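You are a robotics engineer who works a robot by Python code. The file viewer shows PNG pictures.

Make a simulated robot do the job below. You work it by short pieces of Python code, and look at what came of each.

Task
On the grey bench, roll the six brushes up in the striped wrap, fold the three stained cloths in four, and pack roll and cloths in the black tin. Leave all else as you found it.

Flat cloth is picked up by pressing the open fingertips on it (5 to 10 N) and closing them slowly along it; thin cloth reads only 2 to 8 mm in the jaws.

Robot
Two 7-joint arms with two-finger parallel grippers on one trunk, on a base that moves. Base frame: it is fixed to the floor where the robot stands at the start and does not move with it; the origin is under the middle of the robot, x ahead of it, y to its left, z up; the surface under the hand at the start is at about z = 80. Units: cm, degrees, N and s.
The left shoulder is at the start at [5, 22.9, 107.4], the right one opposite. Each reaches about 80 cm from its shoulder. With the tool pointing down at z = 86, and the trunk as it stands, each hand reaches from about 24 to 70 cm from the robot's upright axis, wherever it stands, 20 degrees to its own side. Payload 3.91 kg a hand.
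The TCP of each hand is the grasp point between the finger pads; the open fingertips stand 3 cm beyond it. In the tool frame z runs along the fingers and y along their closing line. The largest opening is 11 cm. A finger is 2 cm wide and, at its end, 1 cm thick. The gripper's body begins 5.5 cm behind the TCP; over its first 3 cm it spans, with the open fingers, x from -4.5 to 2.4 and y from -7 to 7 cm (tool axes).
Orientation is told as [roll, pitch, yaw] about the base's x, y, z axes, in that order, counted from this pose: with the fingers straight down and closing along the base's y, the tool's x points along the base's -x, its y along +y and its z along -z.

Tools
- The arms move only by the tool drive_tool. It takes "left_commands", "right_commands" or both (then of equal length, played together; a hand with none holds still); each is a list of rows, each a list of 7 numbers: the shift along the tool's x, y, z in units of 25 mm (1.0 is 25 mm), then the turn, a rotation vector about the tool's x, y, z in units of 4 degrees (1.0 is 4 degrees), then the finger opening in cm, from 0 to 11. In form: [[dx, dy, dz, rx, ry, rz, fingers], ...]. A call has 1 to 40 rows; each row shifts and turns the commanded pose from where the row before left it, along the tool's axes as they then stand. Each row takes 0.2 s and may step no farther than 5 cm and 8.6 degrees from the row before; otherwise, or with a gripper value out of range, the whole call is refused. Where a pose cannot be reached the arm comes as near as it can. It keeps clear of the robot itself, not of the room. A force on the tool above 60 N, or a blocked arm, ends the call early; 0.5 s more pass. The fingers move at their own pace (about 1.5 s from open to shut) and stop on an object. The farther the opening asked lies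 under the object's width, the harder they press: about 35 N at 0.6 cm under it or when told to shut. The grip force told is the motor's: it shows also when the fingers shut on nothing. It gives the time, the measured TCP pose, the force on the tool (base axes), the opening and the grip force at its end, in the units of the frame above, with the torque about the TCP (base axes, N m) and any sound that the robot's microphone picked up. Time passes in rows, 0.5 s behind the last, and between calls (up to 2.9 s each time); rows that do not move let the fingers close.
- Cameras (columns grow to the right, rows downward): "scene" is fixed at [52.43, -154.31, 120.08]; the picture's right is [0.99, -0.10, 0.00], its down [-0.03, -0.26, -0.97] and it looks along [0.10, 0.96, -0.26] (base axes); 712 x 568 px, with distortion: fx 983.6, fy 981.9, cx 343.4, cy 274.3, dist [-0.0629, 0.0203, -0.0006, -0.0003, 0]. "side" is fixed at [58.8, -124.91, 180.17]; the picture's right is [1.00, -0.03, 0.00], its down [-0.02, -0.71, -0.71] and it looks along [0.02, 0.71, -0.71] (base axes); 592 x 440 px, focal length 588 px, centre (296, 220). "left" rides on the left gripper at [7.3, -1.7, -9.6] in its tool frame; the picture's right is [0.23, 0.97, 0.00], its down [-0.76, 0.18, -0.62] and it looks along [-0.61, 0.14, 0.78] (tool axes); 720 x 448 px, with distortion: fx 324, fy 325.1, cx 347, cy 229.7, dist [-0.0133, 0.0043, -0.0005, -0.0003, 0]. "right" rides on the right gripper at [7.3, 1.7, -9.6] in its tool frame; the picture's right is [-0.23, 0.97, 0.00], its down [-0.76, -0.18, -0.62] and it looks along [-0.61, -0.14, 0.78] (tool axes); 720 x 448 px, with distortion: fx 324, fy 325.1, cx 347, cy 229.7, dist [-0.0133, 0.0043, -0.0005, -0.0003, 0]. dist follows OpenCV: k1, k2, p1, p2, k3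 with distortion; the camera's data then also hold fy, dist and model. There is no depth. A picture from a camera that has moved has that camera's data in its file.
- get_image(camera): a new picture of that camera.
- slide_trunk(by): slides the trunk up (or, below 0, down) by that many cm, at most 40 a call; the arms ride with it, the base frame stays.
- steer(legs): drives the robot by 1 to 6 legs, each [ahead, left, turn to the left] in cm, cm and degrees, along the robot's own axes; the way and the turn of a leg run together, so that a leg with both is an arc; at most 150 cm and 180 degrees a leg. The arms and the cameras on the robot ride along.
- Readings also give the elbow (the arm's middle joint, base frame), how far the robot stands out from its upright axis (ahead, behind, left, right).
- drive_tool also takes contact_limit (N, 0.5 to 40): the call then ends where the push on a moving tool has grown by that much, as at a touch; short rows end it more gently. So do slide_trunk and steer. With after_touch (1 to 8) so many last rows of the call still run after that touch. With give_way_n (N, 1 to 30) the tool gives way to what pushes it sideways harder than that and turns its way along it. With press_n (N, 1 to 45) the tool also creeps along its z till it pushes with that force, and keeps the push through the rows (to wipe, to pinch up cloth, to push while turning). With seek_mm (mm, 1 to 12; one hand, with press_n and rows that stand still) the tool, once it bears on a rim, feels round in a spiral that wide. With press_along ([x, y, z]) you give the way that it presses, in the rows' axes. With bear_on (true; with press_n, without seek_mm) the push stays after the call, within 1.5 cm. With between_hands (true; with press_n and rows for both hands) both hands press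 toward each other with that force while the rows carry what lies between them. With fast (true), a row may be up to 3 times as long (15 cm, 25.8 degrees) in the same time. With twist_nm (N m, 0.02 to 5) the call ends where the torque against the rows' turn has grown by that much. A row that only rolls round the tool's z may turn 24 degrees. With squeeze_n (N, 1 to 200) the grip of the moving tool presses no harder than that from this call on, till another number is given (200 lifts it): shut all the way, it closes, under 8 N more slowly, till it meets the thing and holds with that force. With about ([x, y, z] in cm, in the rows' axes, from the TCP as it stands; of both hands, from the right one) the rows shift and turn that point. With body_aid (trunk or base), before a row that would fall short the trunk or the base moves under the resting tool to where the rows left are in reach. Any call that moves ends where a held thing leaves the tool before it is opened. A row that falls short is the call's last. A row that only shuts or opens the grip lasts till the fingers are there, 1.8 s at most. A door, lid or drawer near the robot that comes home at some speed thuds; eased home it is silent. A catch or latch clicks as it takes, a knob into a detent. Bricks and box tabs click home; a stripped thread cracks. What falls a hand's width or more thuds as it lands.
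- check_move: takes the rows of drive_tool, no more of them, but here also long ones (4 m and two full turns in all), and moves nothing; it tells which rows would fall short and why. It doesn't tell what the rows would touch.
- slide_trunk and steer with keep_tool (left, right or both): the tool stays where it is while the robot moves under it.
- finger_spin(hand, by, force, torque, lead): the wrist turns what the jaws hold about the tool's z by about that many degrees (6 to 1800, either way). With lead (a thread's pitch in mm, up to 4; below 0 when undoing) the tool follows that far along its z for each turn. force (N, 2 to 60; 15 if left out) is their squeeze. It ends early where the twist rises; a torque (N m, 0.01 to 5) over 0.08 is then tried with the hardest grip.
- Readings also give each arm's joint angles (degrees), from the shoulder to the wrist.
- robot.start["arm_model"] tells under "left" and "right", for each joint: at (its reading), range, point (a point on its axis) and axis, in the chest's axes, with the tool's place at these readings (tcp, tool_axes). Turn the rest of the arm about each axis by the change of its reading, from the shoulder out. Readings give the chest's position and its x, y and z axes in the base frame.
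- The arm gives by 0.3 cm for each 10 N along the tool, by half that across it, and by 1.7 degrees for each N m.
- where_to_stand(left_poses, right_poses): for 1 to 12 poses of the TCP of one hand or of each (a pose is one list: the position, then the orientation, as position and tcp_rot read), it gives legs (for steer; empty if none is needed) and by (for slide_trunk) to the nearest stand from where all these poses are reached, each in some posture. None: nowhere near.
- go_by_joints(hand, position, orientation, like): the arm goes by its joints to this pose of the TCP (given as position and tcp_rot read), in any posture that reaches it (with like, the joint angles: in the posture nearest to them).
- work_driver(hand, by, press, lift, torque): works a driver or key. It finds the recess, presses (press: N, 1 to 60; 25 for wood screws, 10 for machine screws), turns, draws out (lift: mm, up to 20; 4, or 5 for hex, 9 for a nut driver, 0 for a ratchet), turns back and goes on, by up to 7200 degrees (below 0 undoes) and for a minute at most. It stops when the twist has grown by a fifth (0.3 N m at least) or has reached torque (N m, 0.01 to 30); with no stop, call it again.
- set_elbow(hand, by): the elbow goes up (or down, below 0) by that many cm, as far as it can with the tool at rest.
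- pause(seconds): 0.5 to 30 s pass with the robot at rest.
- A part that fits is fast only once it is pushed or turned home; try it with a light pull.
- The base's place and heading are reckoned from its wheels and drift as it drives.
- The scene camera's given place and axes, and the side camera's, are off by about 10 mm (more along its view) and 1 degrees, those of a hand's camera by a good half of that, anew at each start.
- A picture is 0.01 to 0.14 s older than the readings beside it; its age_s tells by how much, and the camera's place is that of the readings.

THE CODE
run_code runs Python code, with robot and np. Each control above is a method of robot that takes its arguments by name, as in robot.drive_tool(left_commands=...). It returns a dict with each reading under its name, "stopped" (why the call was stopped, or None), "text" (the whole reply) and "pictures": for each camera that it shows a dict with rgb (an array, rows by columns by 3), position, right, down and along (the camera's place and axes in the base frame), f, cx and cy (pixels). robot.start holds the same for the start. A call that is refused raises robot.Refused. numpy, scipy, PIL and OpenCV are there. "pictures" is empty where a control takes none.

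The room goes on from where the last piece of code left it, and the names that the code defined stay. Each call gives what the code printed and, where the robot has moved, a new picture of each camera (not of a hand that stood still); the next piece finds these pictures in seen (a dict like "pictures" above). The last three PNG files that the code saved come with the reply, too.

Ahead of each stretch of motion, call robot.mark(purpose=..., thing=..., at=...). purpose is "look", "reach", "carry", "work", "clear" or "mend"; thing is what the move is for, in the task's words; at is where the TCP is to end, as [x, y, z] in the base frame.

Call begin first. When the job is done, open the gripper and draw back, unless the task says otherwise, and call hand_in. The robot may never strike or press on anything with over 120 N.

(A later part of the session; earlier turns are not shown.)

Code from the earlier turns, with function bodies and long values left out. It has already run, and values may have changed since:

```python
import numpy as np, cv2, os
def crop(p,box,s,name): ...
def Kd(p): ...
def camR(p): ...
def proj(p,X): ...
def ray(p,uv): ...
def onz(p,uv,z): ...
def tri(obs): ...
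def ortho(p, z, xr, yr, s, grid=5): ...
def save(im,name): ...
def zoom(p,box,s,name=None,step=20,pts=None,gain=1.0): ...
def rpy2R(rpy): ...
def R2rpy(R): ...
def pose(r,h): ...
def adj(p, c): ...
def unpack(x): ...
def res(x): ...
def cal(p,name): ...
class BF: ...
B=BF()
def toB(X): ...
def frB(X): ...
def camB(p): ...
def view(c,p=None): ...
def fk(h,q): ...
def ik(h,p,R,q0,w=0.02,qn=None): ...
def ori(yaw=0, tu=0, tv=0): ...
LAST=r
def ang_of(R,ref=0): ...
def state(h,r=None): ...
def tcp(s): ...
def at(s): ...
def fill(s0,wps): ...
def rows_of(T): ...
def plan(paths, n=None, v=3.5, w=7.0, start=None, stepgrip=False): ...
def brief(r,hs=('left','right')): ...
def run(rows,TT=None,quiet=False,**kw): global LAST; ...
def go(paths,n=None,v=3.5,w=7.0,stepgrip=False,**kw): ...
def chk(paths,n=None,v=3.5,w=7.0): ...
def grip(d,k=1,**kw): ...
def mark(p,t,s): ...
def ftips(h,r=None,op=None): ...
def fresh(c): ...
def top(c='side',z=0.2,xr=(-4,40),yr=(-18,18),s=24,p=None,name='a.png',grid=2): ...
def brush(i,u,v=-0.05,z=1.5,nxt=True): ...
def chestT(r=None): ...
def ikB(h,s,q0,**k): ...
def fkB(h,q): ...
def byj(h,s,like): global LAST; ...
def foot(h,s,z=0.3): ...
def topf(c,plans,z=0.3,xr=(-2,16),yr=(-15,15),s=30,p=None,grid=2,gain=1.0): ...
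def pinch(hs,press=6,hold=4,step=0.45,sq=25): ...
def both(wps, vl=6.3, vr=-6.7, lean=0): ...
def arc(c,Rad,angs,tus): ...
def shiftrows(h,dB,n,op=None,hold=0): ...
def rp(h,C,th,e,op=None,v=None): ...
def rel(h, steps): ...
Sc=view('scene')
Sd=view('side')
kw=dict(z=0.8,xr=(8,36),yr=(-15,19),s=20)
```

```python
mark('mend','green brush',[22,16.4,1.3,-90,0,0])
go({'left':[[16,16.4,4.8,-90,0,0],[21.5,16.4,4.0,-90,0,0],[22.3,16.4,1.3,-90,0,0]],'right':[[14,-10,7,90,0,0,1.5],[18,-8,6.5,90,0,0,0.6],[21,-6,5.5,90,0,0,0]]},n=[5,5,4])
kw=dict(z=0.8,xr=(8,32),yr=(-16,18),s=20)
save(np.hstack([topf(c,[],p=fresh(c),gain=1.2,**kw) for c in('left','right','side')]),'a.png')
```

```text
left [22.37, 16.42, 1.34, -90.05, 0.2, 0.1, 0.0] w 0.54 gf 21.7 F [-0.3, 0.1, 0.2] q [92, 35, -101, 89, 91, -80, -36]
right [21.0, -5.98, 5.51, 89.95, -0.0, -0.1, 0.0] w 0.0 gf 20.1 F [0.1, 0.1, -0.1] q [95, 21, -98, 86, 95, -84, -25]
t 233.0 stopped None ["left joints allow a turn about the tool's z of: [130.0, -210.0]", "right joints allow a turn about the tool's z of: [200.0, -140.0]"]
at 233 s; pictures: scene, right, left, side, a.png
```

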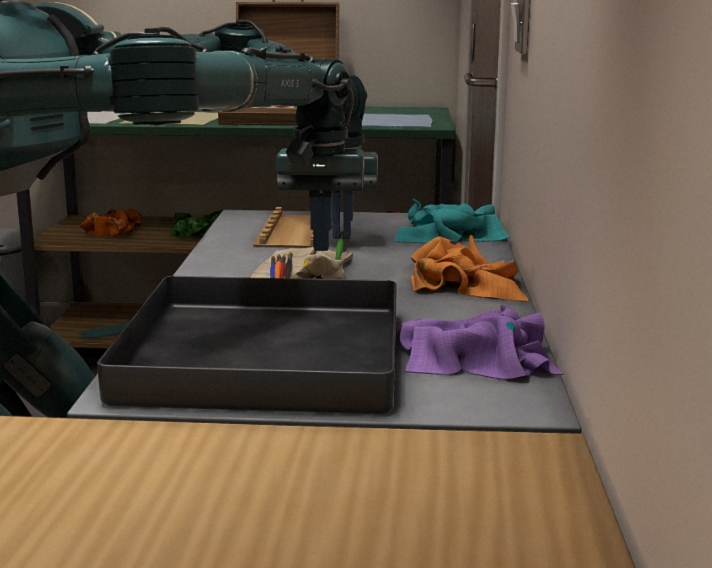

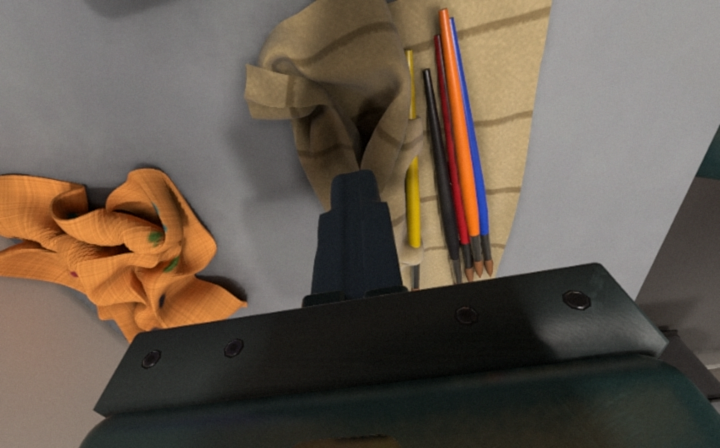

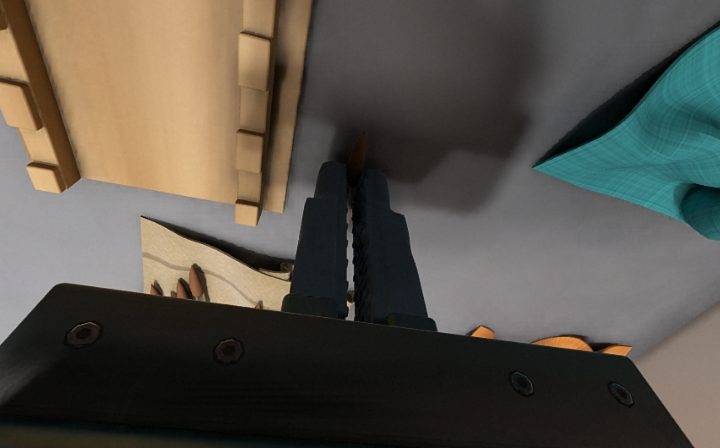

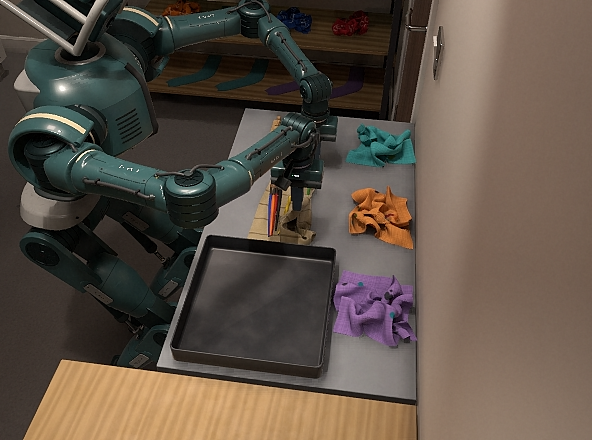

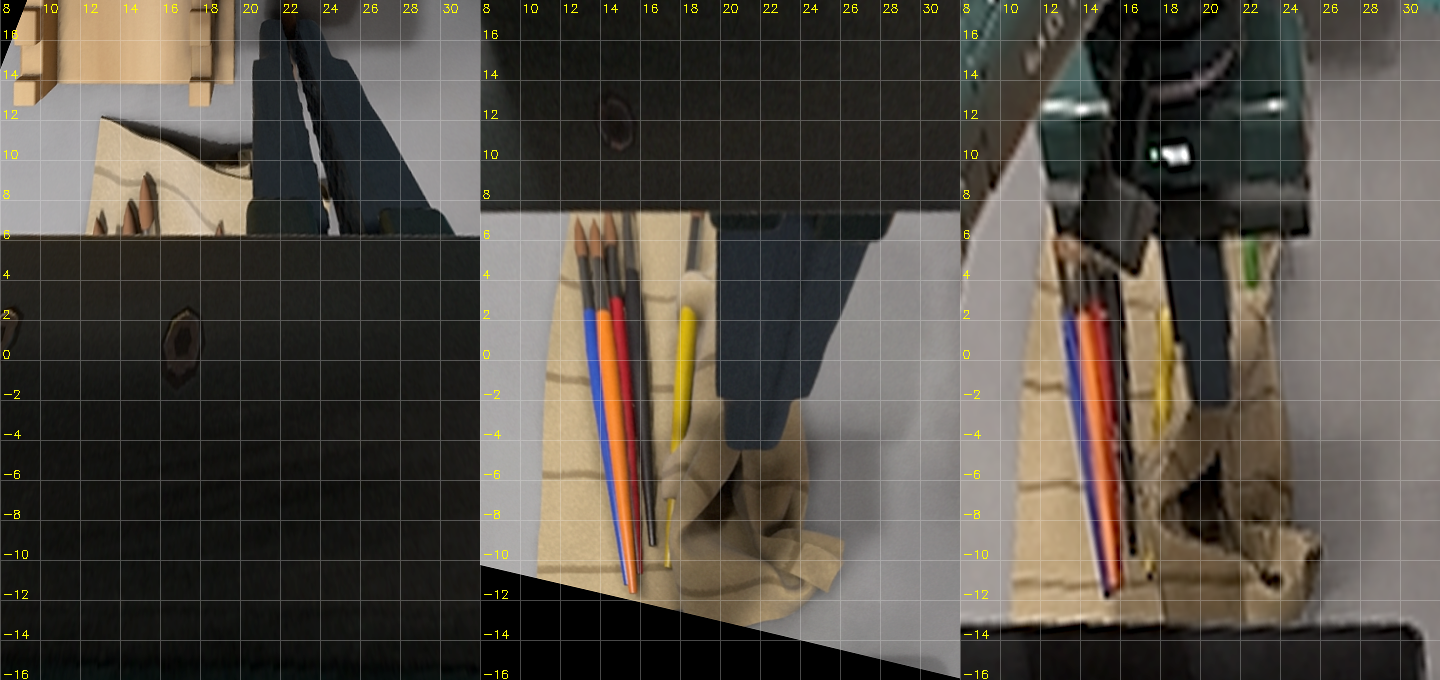

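```python
mark('mend','striped wrap',[22.2,-3.3,0.8,90,0,0])
r=go({'right':[[22.2,-3.3,2.5,90,0,0,0],[22.2,-3.3,0.4,90,0,0,0]]},n=[4,6],contact_limit=3)
r=run({'right':[[0,0,0,0,0,0,0]]*6},press_n=6,bear_on=True)
mark('mend','green brush',[22.3,29,1.3,-90,0,0])
go({'left':[[22.3,29,1.3,-90,0,0]]},n=[20],contact_limit=6)
zoom(fresh('side'),(260,120,370,250),6,'b.png',gain=1.3);
zoom(fresh('scene'),(290,205,390,290),8,'a.png',gain=1.3);
```

```text
right [22.26, -3.32, 0.38, 89.95, -0.1, -0.1, 0.0] w 0.0 gf 20.1 F [0.1, 0.1, 0.7] q [91, 15, -101, 78, 93, -80, -26]
t 236.3 stopped None ["right joints allow a turn about the tool's z of: [200.0, -140.0]"]
right [22.24, -3.28, 0.26, 89.95, -0.0, 0.0, 0.0] w 0.0 gf 20.1 F [-0.5, -0.8, 6.3] q [91, 15, -101, 78, 93, -80, -26]
t 237.8 stopped None ["right joints allow a turn about the tool's z of: [200.0, -140.0]"]
left [22.35, 28.99, 1.3, -89.95, -0.1, 0.1, 0.0] w 0.54 gf 21.2 F [-0.7, -0.2, -0.3] q [91, 51, -100, 89, 91, -81, -52]
t 243.4 stopped None ["left joints allow a turn about the tool's z of: [120.0, -220.0]"]
at 243 s; pictures: scene, right, left, side, b.png, a.png
```

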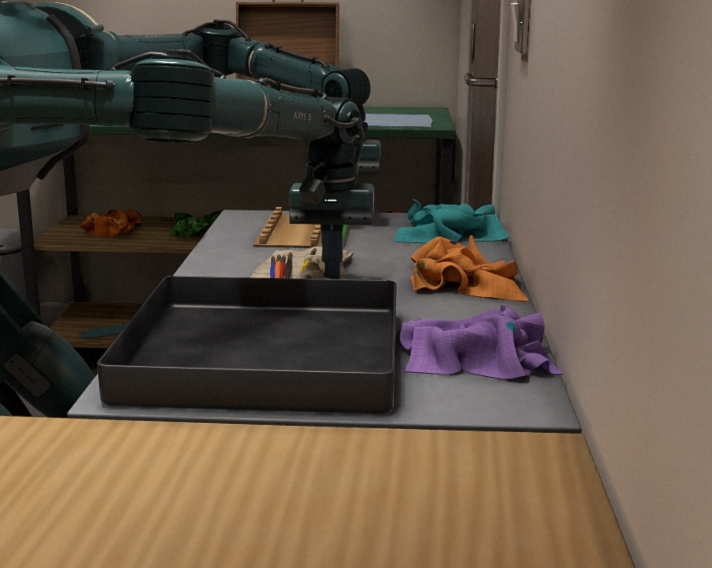

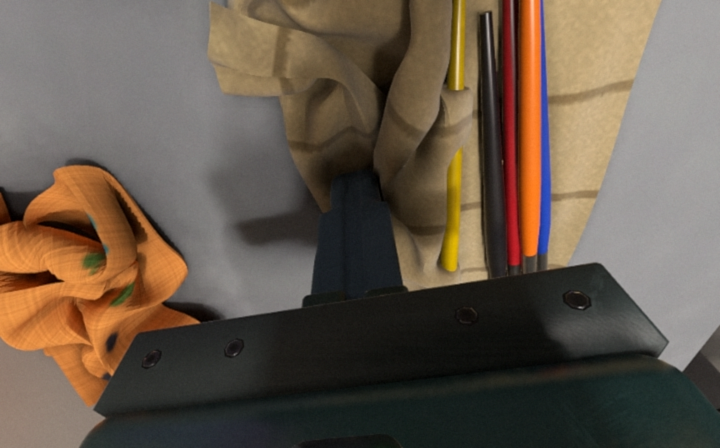

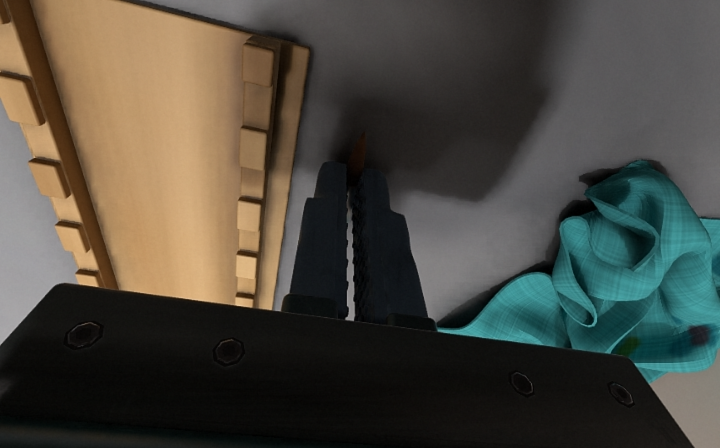

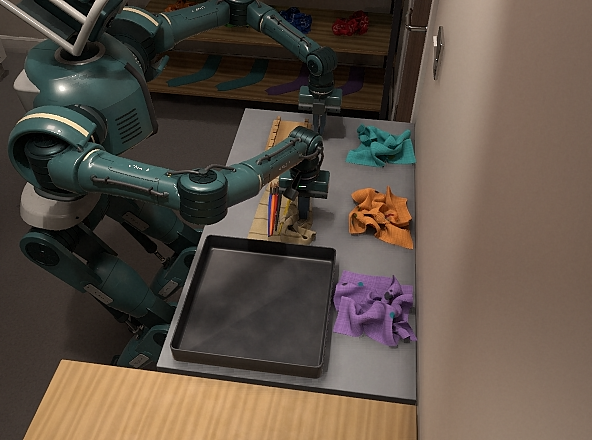

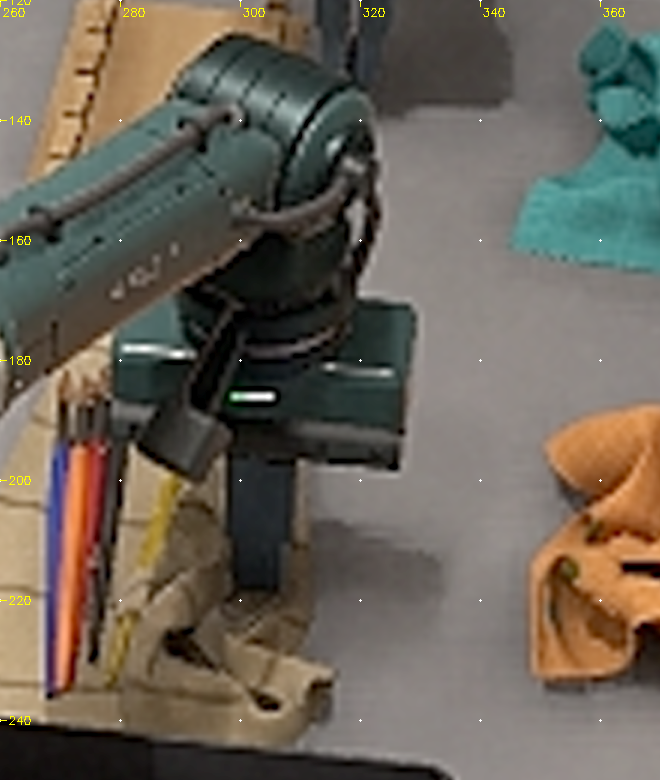

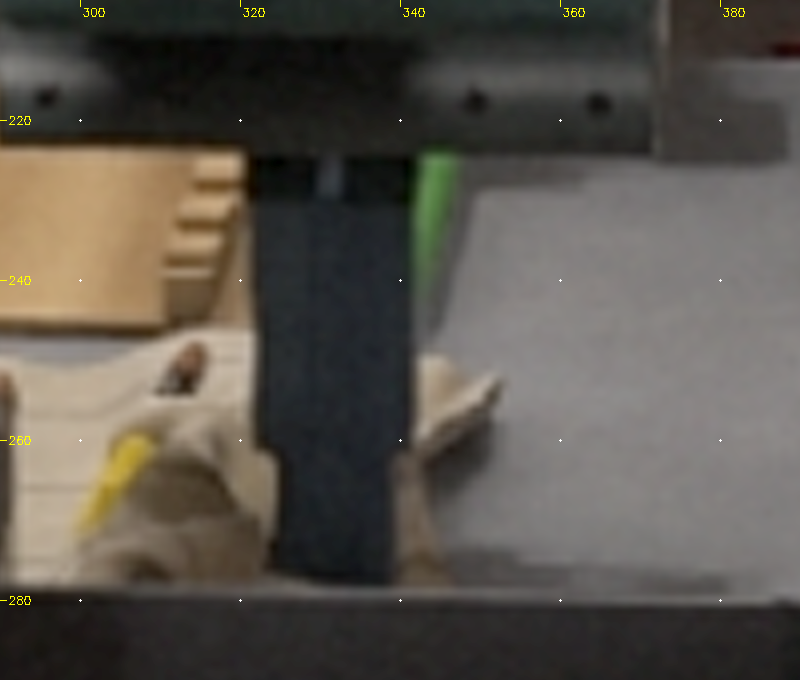

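```python
mark('mend','green brush',[15.0,6.6,1.8,-87,0,0])
go({'right':[[22.2,-4,3.5,90,0,0,0],[22,-10,5,90,0,0,0],[21.5,-12,5,90,0,0,0]],'left':[[22.2,28.5,4.6,-90,0,0],[16,12,4.8,-88,0,0],[15.0,6.6,1.85,-87,0,0]]},n=[4,8,5])
grip({'left':1.6},quiet=True)
mark('mend','yellow brush',[18.7,6,0.6,-90,0,0])
go({'left':[[15.2,6.6,3.4,-88,0,0,1.6],[18.7,6.0,3.0,-94,0,0,1.6]],'right':[[19,-12,4,90,0,0,0],[17.8,-11.9,2.5,90,0,0,0]]},n=[3,4])
kw=dict(z=0.8,xr=(8,28),yr=(-16,14),s=24)
pl=[state('left'),state('right')]
save(np.hstack([topf(c,pl,p=fresh(c),gain=1.2,**kw) for c in('left','right')]),'a.png')
```

```text
right [21.5, -12.07, 4.74, 89.95, 0.1, -0.1, 0.0] w 0.0 gf 19.9 F [0.2, 0.1, 0.0] q [95, 30, -100, 90, 94, -83, -31]
left [14.95, 6.63, 1.85, -87.45, 0.01, -0.3, 0.0] w 0.54 gf 21.6 F [-0.6, -0.1, -0.1] q [92, 26, -100, 102, 90, -80, -12]
t 247.3 stopped None ["left joints allow a turn about the tool's z of: [160.0, -180.0]", "right joints allow a turn about the tool's z of: [200.0, -140.0]"]
left [18.63, 6.04, 2.97, -93.65, -0.29, 0.12, 1.6] w 1.62 gf 0.1 F [-0.6, 0.0, -0.1] q [92, 22, -99, 92, 92, -82, -25]
right [17.8, -11.88, 2.43, 89.95, 0.1, -0.1, 0.0] w 0.0 gf 20.5 F [0.2, 0.2, 0.1] q [94, 33, -102, 99, 92, -80, -24]
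t 249.6 stopped None ["left joints allow a turn about the tool's z of: [140.0, -200.0]", "right joints allow a turn about the tool's z of: [190.0, -140.0]"]
at 250 s; pictures: scene, right, left, side, a.png
```

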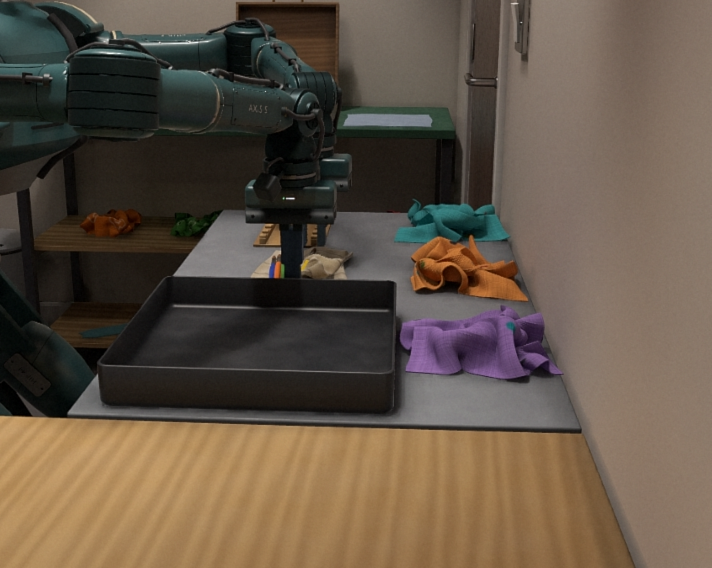

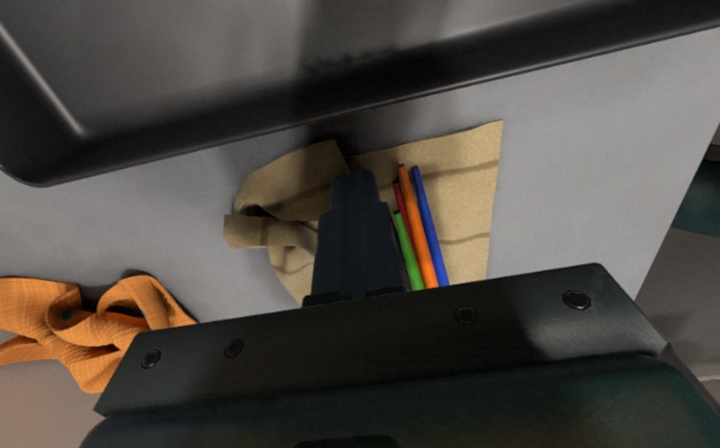

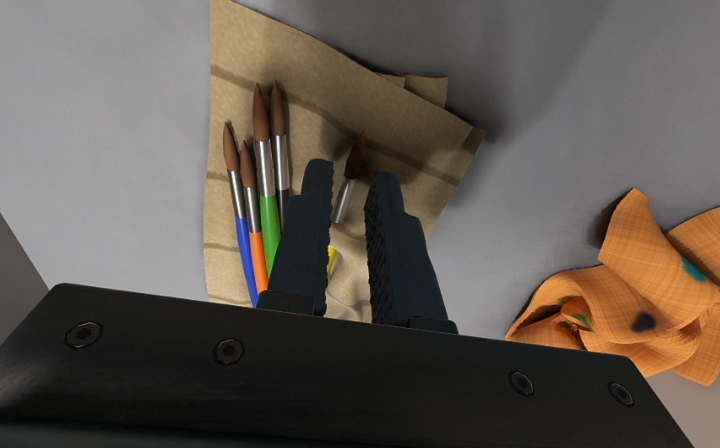

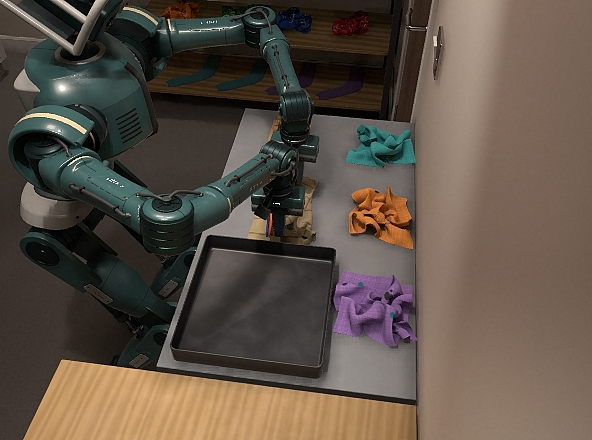

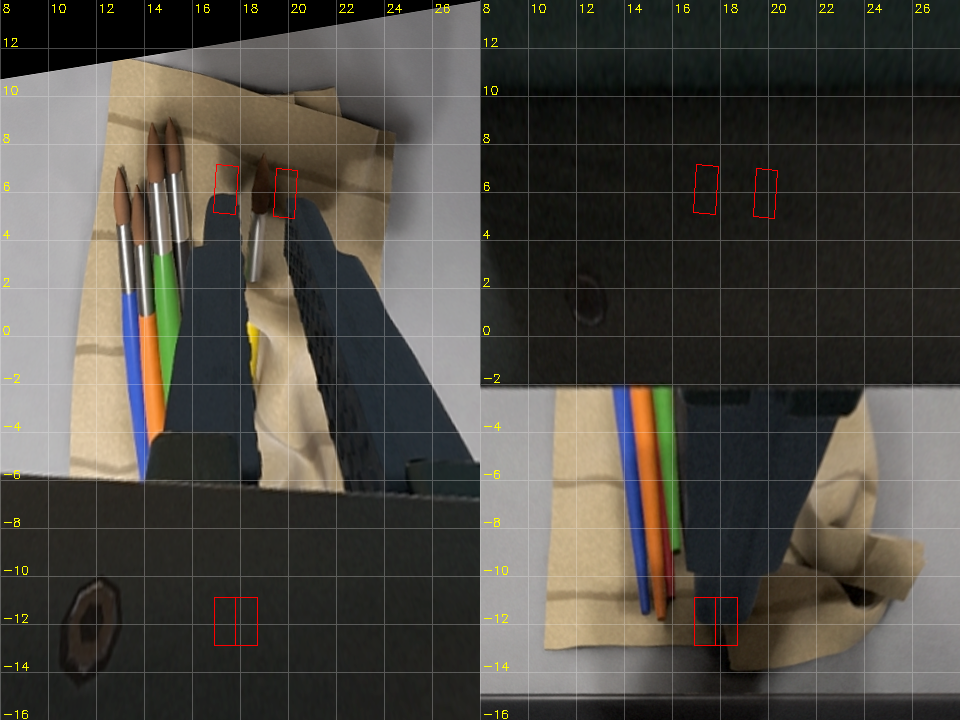

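```python
X,e=tri([(view('left'),(363,133)),(view('scene'),(315,248))]); print(X,e)
zt=float(np.clip(X[2]-0.45,0.5,1.2))
go({'right':[[18.2,-12.3,0.7,90,0,0,0]],'left':[[18.72,4.9,zt+0.6,-94,0,0,1.6]]},n=[4])
run({'right':[[0,0,0,0,0,0,0]]*6},press_n=7,bear_on=True)
go({'left':[[18.72,4.9,zt,-94,0,0,1.6]]},n=[3],contact_limit=3)
r=grip({'left':0},squeeze_n=20)
zoom(fresh('left'),(240,60,440,320),3.5,'a.png',gain=1.5);
```

```text
[18.98784732  7.87393684  1.69978945] [array([2.2, 0.2]), array([-0.6,  0. ])]
right [18.22, -12.27, 0.75, 89.95, 0.1, -0.1, 0.0] w 0.0 gf 19.8 F [0.1, 0.2, 0.1] q [92, 33, -102, 98, 90, -79, -25]
left [18.78, 4.85, 1.83, -94.15, 0.21, 0.19, 1.6] w 1.62 gf 0.0 F [-0.5, 0.0, -0.1] q [91, 20, -99, 90, 91, -81, -24]
t 250.8 stopped None ["left joints allow a turn about the tool's z of: [140.0, -200.0]", "right joints allow a turn about the tool's z of: [190.0, -140.0]"]
right [18.23, -12.27, 0.33, 89.95, 0.2, -0.1, 0.0] w 0.0 gf 20.2 F [-0.8, -0.5, 6.4] q [92, 33, -102, 98, 89, -78, -25]
t 252.2 stopped None ["right joints allow a turn about the tool's z of: [190.0, -140.0]"]
left [18.68, 4.91, 1.23, -94.15, -0.19, 0.11, 1.6] w 1.62 gf 0.0 F [-0.8, 0.1, 0.2] q [90, 20, -99, 90, 90, -81, -25]
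t 253.4 stopped None ["left joints allow a turn about the tool's z of: [140.0, -200.0]"]
left [18.67, 4.92, 1.28, -94.15, -0.09, 0.11, 0.0] w 0.54 gf 27.2 F [-0.7, -0.0, 0.1] q [90, 20, -99, 90, 90, -81, -25]
t 254.3 stopped None ["left joints allow a turn about the tool's z of: [140.0, -200.0]"]
at 254 s; pictures: scene, right, left, side, a.png
```

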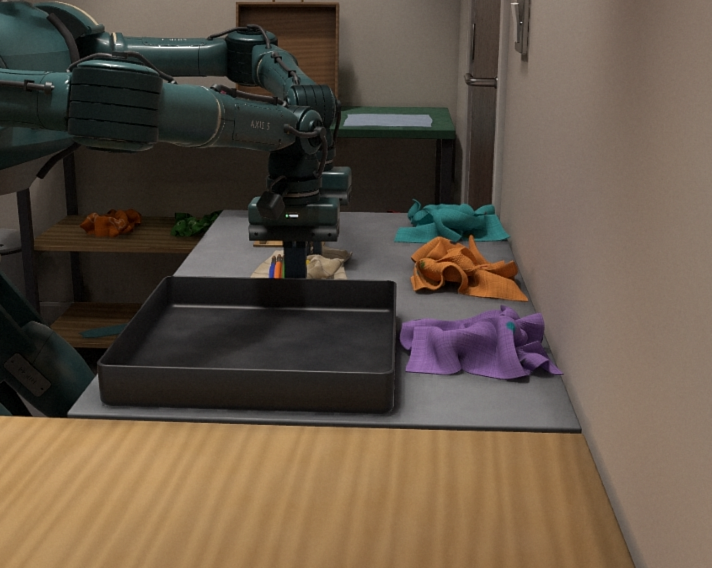

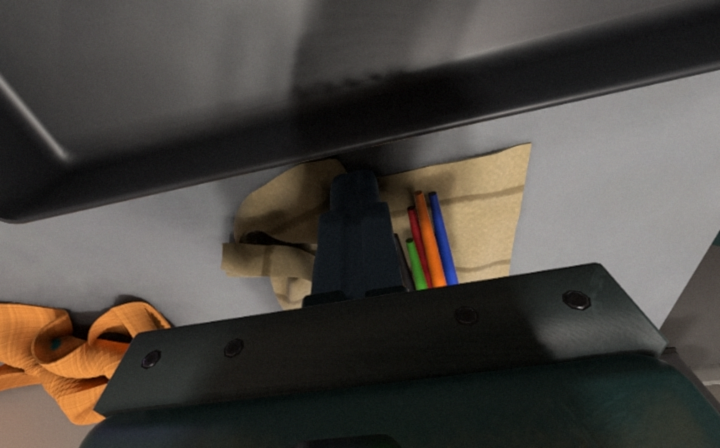

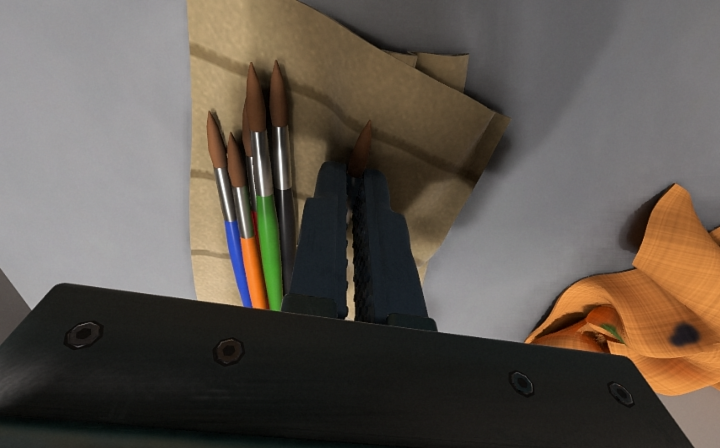

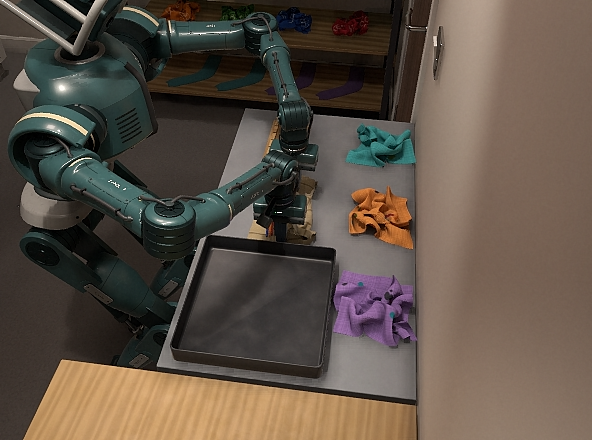

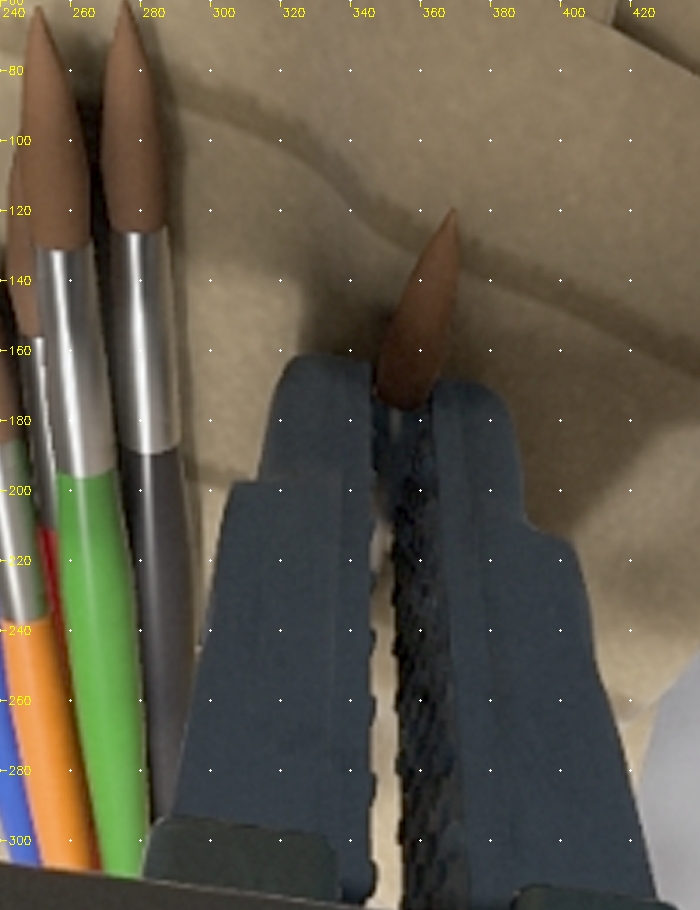

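```python
mark('mend','yellow brush',[21,30,3.3,-94,0,4])
go({'left':[[19.3,9.8,2.95,-94,0,5],[21.0,30,3.3,-94,0,4]]},n=[11,27],contact_limit=6)
zoom(fresh('side'),(240,120,370,250),6,'b.png',gain=1.3);
```

```text
left [19.93, 17.49, 3.1, -93.93, -0.12, 4.12, 0.0] w 0.54 gf 21.1 F [-0.5, -1.2, -0.2] q [95, 37, -102, 96, 91, -84, -36]
t 260.7 stopped stopped in row 22 (left hand): the force on the tool changed by as much as was asked; the commanded pose now lies on the row's line, as far along as the tool got ["left joints allow a turn about the tool's z of: [130.0, -200.0]", "stopped in row 22 (left hand): the force on the tool changed by as much as was asked; the commanded pose now lies on the row's line, as far along as the tool got"]
at 261 s; pictures: scene, left, side, b.png
```

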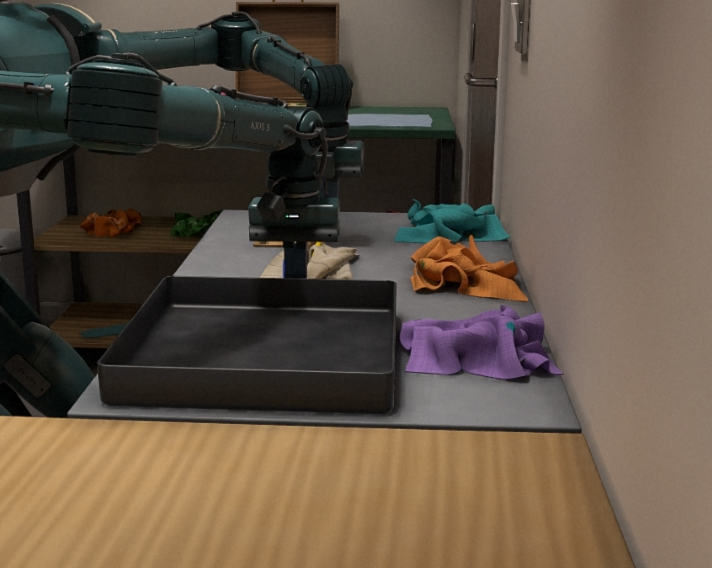

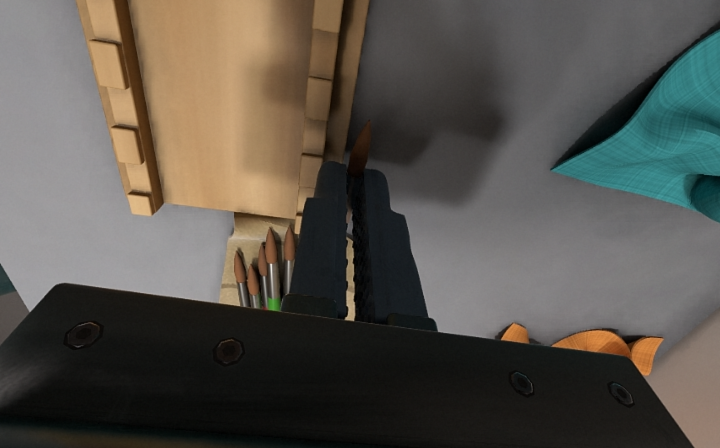

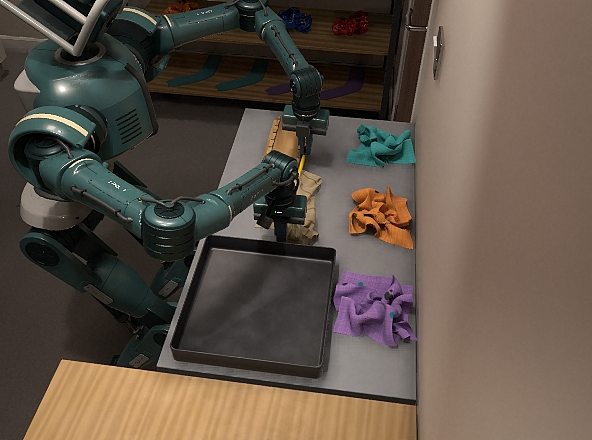

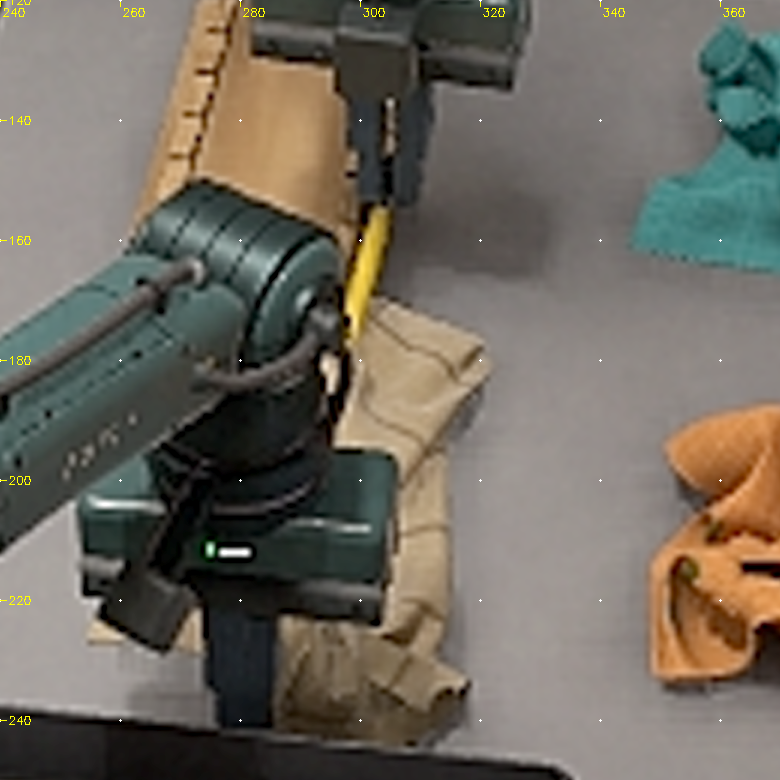

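```python
print((np.array(LAST['right_ft_force'])@B.R).round(1))
go({'left':[[21.0,31,3.3,-94,0,4]]},n=[24],contact_limit=7)
print((np.array(LAST['right_ft_force'])@B.R).round(1))
zoom(fresh('side'),(240,120,370,250),6,'b.png',gain=1.3);
```

```text
[0.  2.8 6.8]
left [21.03, 30.98, 3.4, -93.94, 0.02, 4.61, 0.0] w 0.54 gf 21.1 F [-0.4, -0.1, -0.2] q [96, 53, -103, 93, 90, -85, -54]
t 266.9 stopped None ["left joints allow a turn about the tool's z of: [110.0, -220.0]"]
[0.  1.7 7.1]
at 267 s; pictures: scene, left, side, b.png
```

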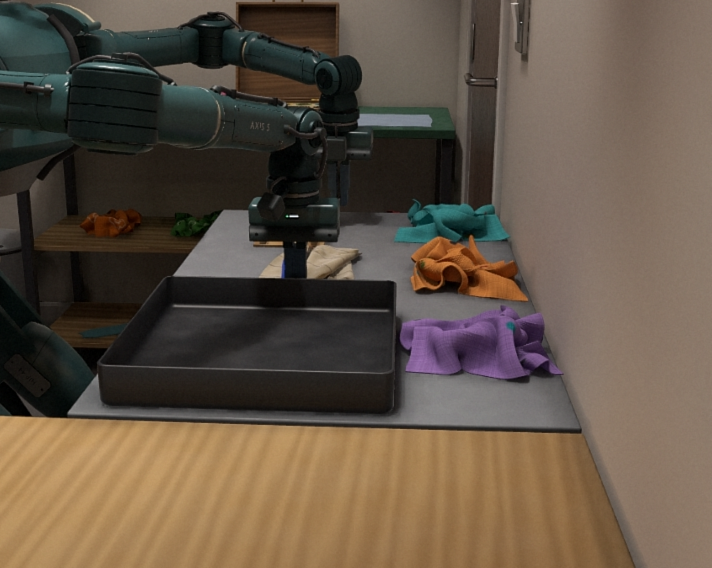

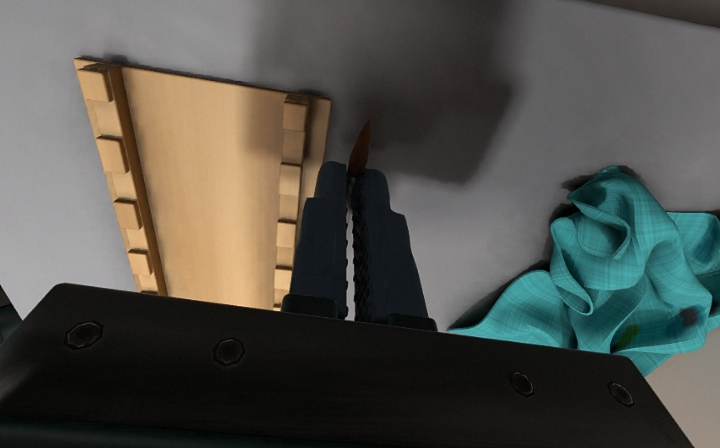

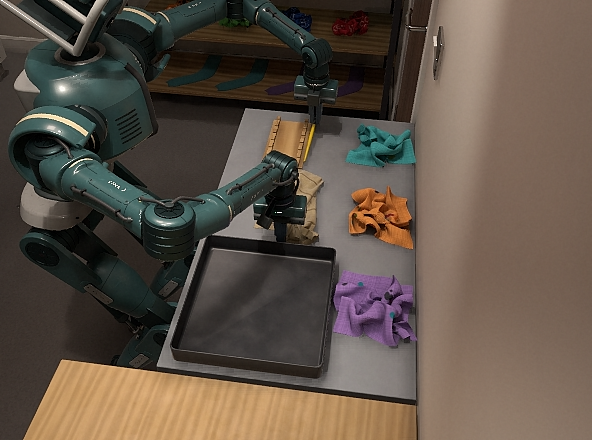

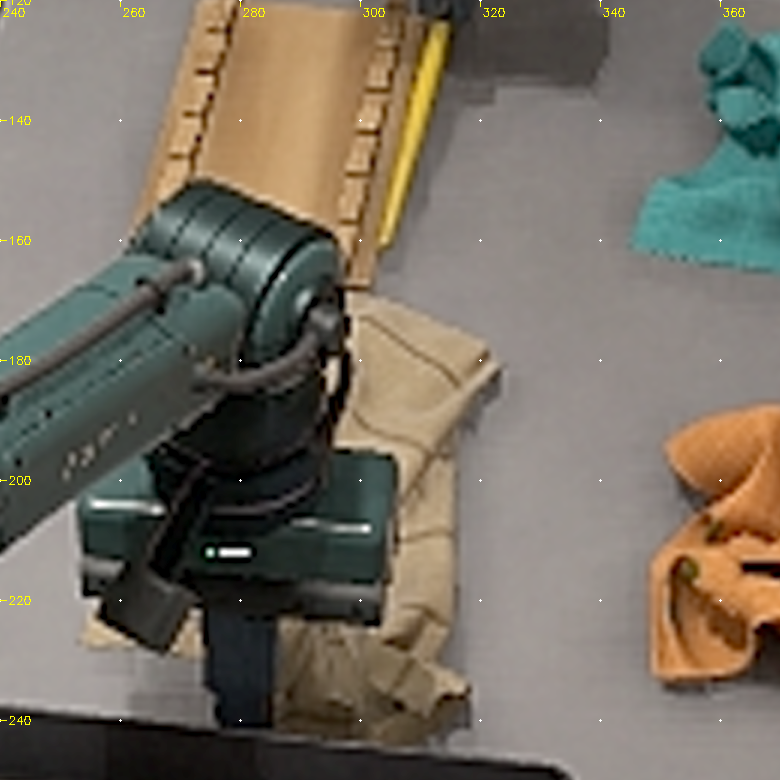

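```python
mark('mend','striped wrap',[11,-8,6,90,0,0])
go({'right':[[18,-12,3.5,90,0,0,0.6],[11,-6.5,7,90,0,0,2.4]]},n=[3,5])
kw=dict(z=0.8,xr=(6,30),yr=(-16,16),s=26)
save(np.hstack([topf(c,[],p=fresh(c),gain=1.2,**kw) for c in('right','side')]),'a.png')
zoom(fresh('scene'),(240,225,380,290),8,'b.png',gain=1.2);
```

```text
right [10.93, -6.56, 6.69, 90.05, 0.1, -0.2, 2.4] w 2.35 gf 0.1 F [0.2, 0.2, -0.2] q [98, 28, -98, 111, 95, -84, -8]
t 268.9 stopped None ["right joints allow a turn about the tool's z of: [180.0, -160.0]"]
at 269 s; pictures: scene, right, side, a.png, b.png
```

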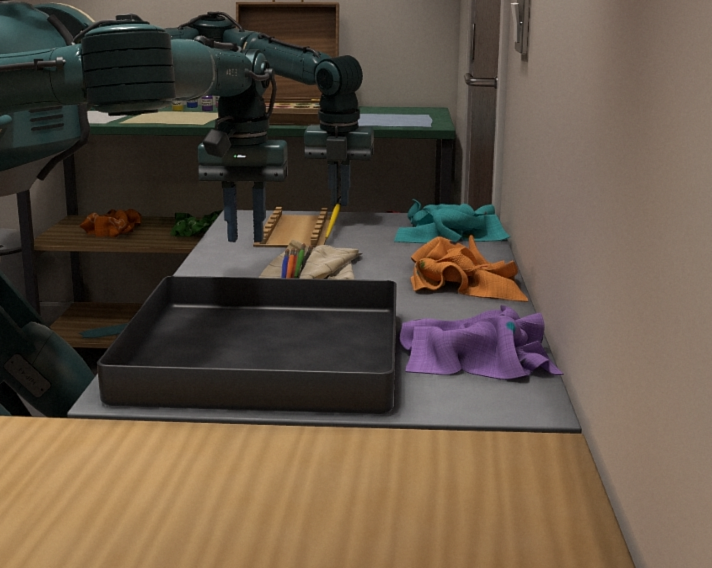

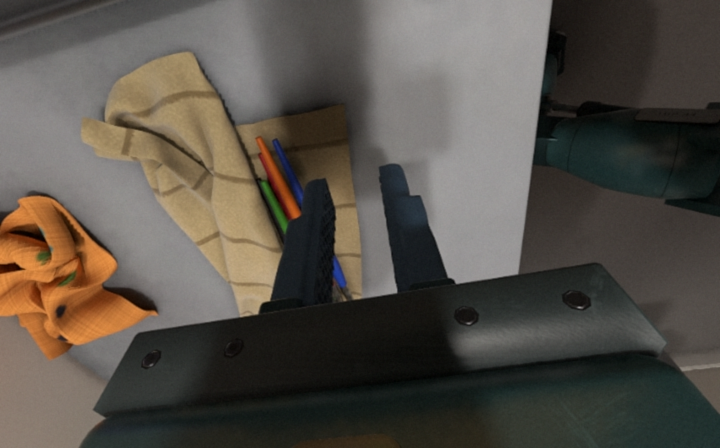

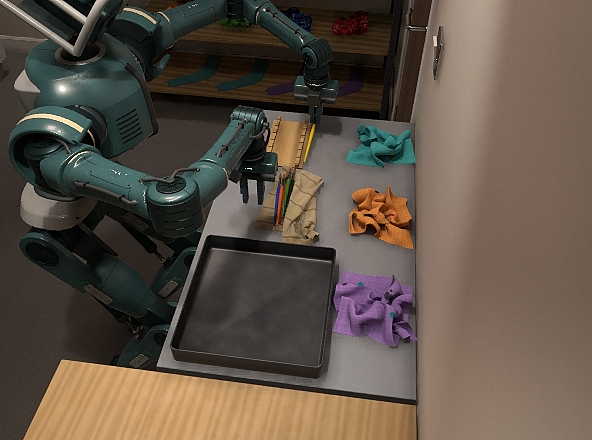

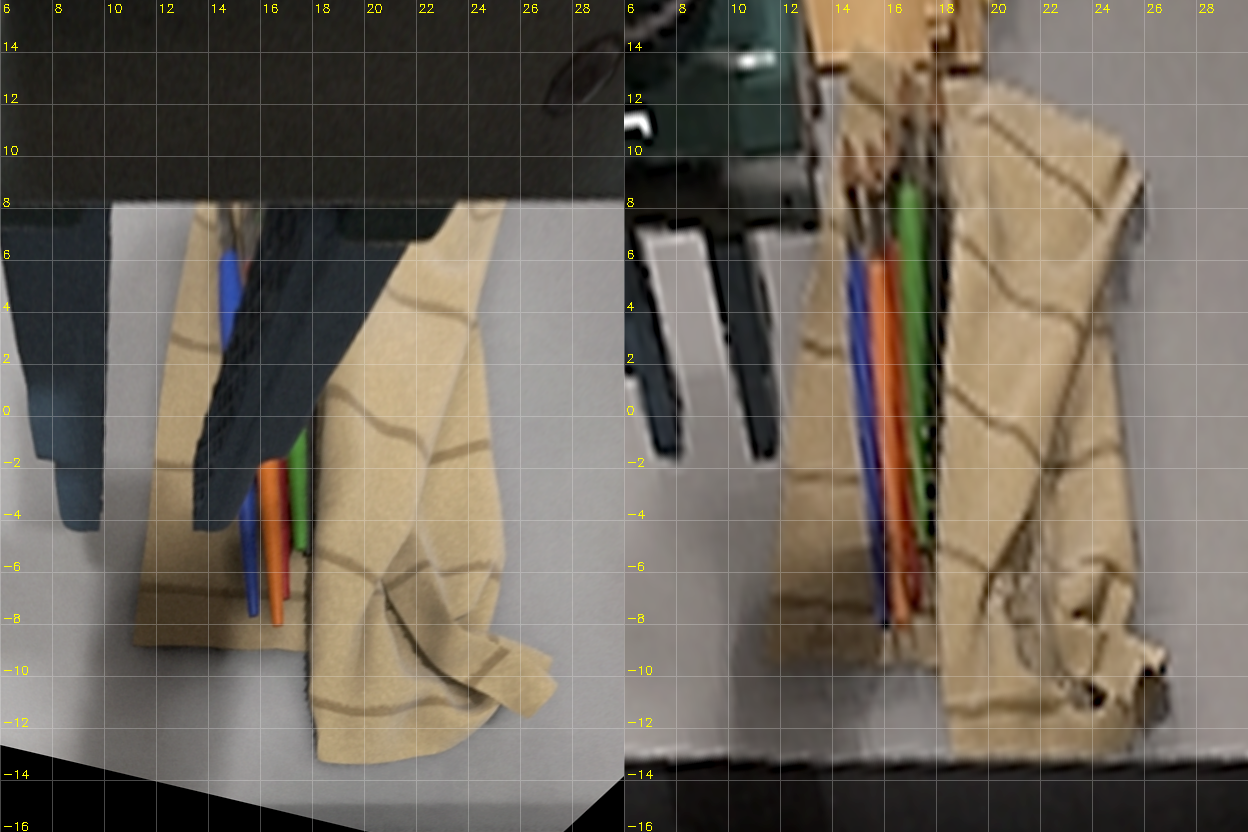

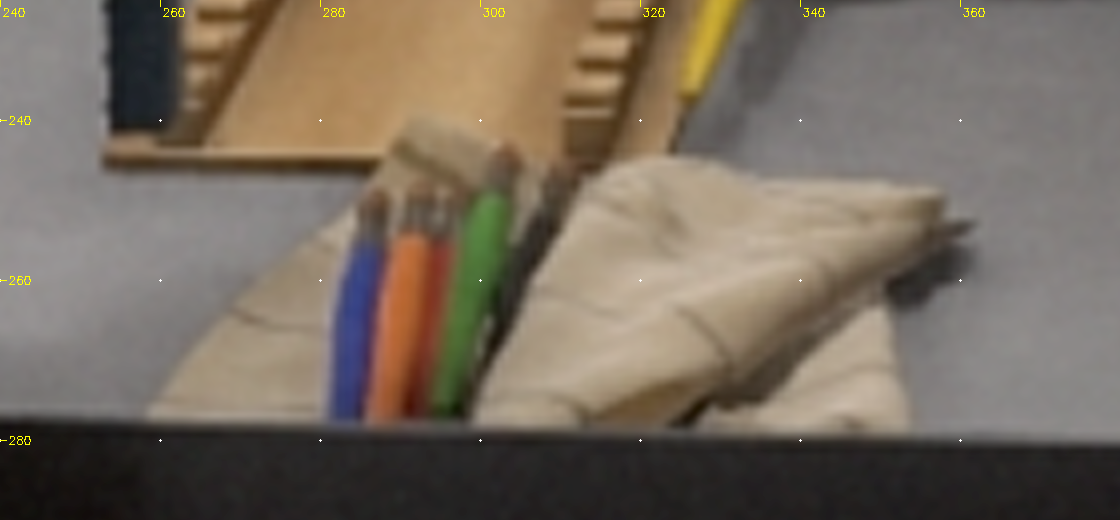

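```python
mark('mend','yellow brush',[15.6,9.4,2.0,-86,0,-3])
go({'left':[[19,24,5,-91,0,0],[15.8,11,4.2,-86,0,-3],[15.7,9.4,2.05,-86,0,-3]],'right':[[9,-9,7,70,0,0,4],[8,-11,7,30,0,0,7],[8,-11,7,5,0,0,8.4]]},n=[4,7,5])
grip({'left':1.6},quiet=True)
mark('mend','striped wrap',[12.4,-3,0.4,-7,0,0])
go({'left':[[15.7,10,4.5,-87,0,-3,1.6],[18,20,9,-90,0,-8,2.4]],'right':[[8.5,-10,6.5,0,0,0,8.4],[12.2,-3.0,3.0,-7,0,0,8.4]]},n=[3,6])
kw=dict(z=0.5,xr=(6,30),yr=(-16,16),s=26)
save(np.hstack([topf(c,[state('right')],p=fresh(c),gain=1.2,**kw) for c in('right','left')]),'a.png')
```

```text
left [15.78, 9.39, 2.07, -86.05, 0.13, -3.4, 0.0] w 0.54 gf 21.4 F [-0.7, 0.1, 0.0] q [92, 33, -100, 103, 91, -78, -16]
right [8.01, -11.03, 6.99, 5.05, -0.3, -0.03, 8.4] w 8.45 gf 0.1 F [0.1, 0.2, -0.1] q [102, 38, -100, 121, 96, -82, 77]
t 272.7 stopped None ["left joints allow a turn about the tool's z of: [150.0, -180.0]", "right joints allow a turn about the tool's z of: [90.0, -250.0]"]
left [17.97, 20.0, 9.06, -90.06, -0.11, -7.8, 2.4] w 2.24 gf 0.1 F [-0.5, 0.0, -0.1] q [97, 50, -94, 102, 100, -84, -38]
right [12.21, -3.0, 3.01, -6.85, 0.01, 0.1, 8.4] w 8.45 gf 0.0 F [-0.0, 0.2, 0.0] q [96, 21, -102, 104, 93, -79, 89]
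t 275.6 stopped None ["left joints allow a turn about the tool's z of: [130.0, -210.0]", "right joints allow a turn about the tool's z of: [80.0, -260.0]"]
at 276 s; pictures: scene, right, left, side, a.png
```

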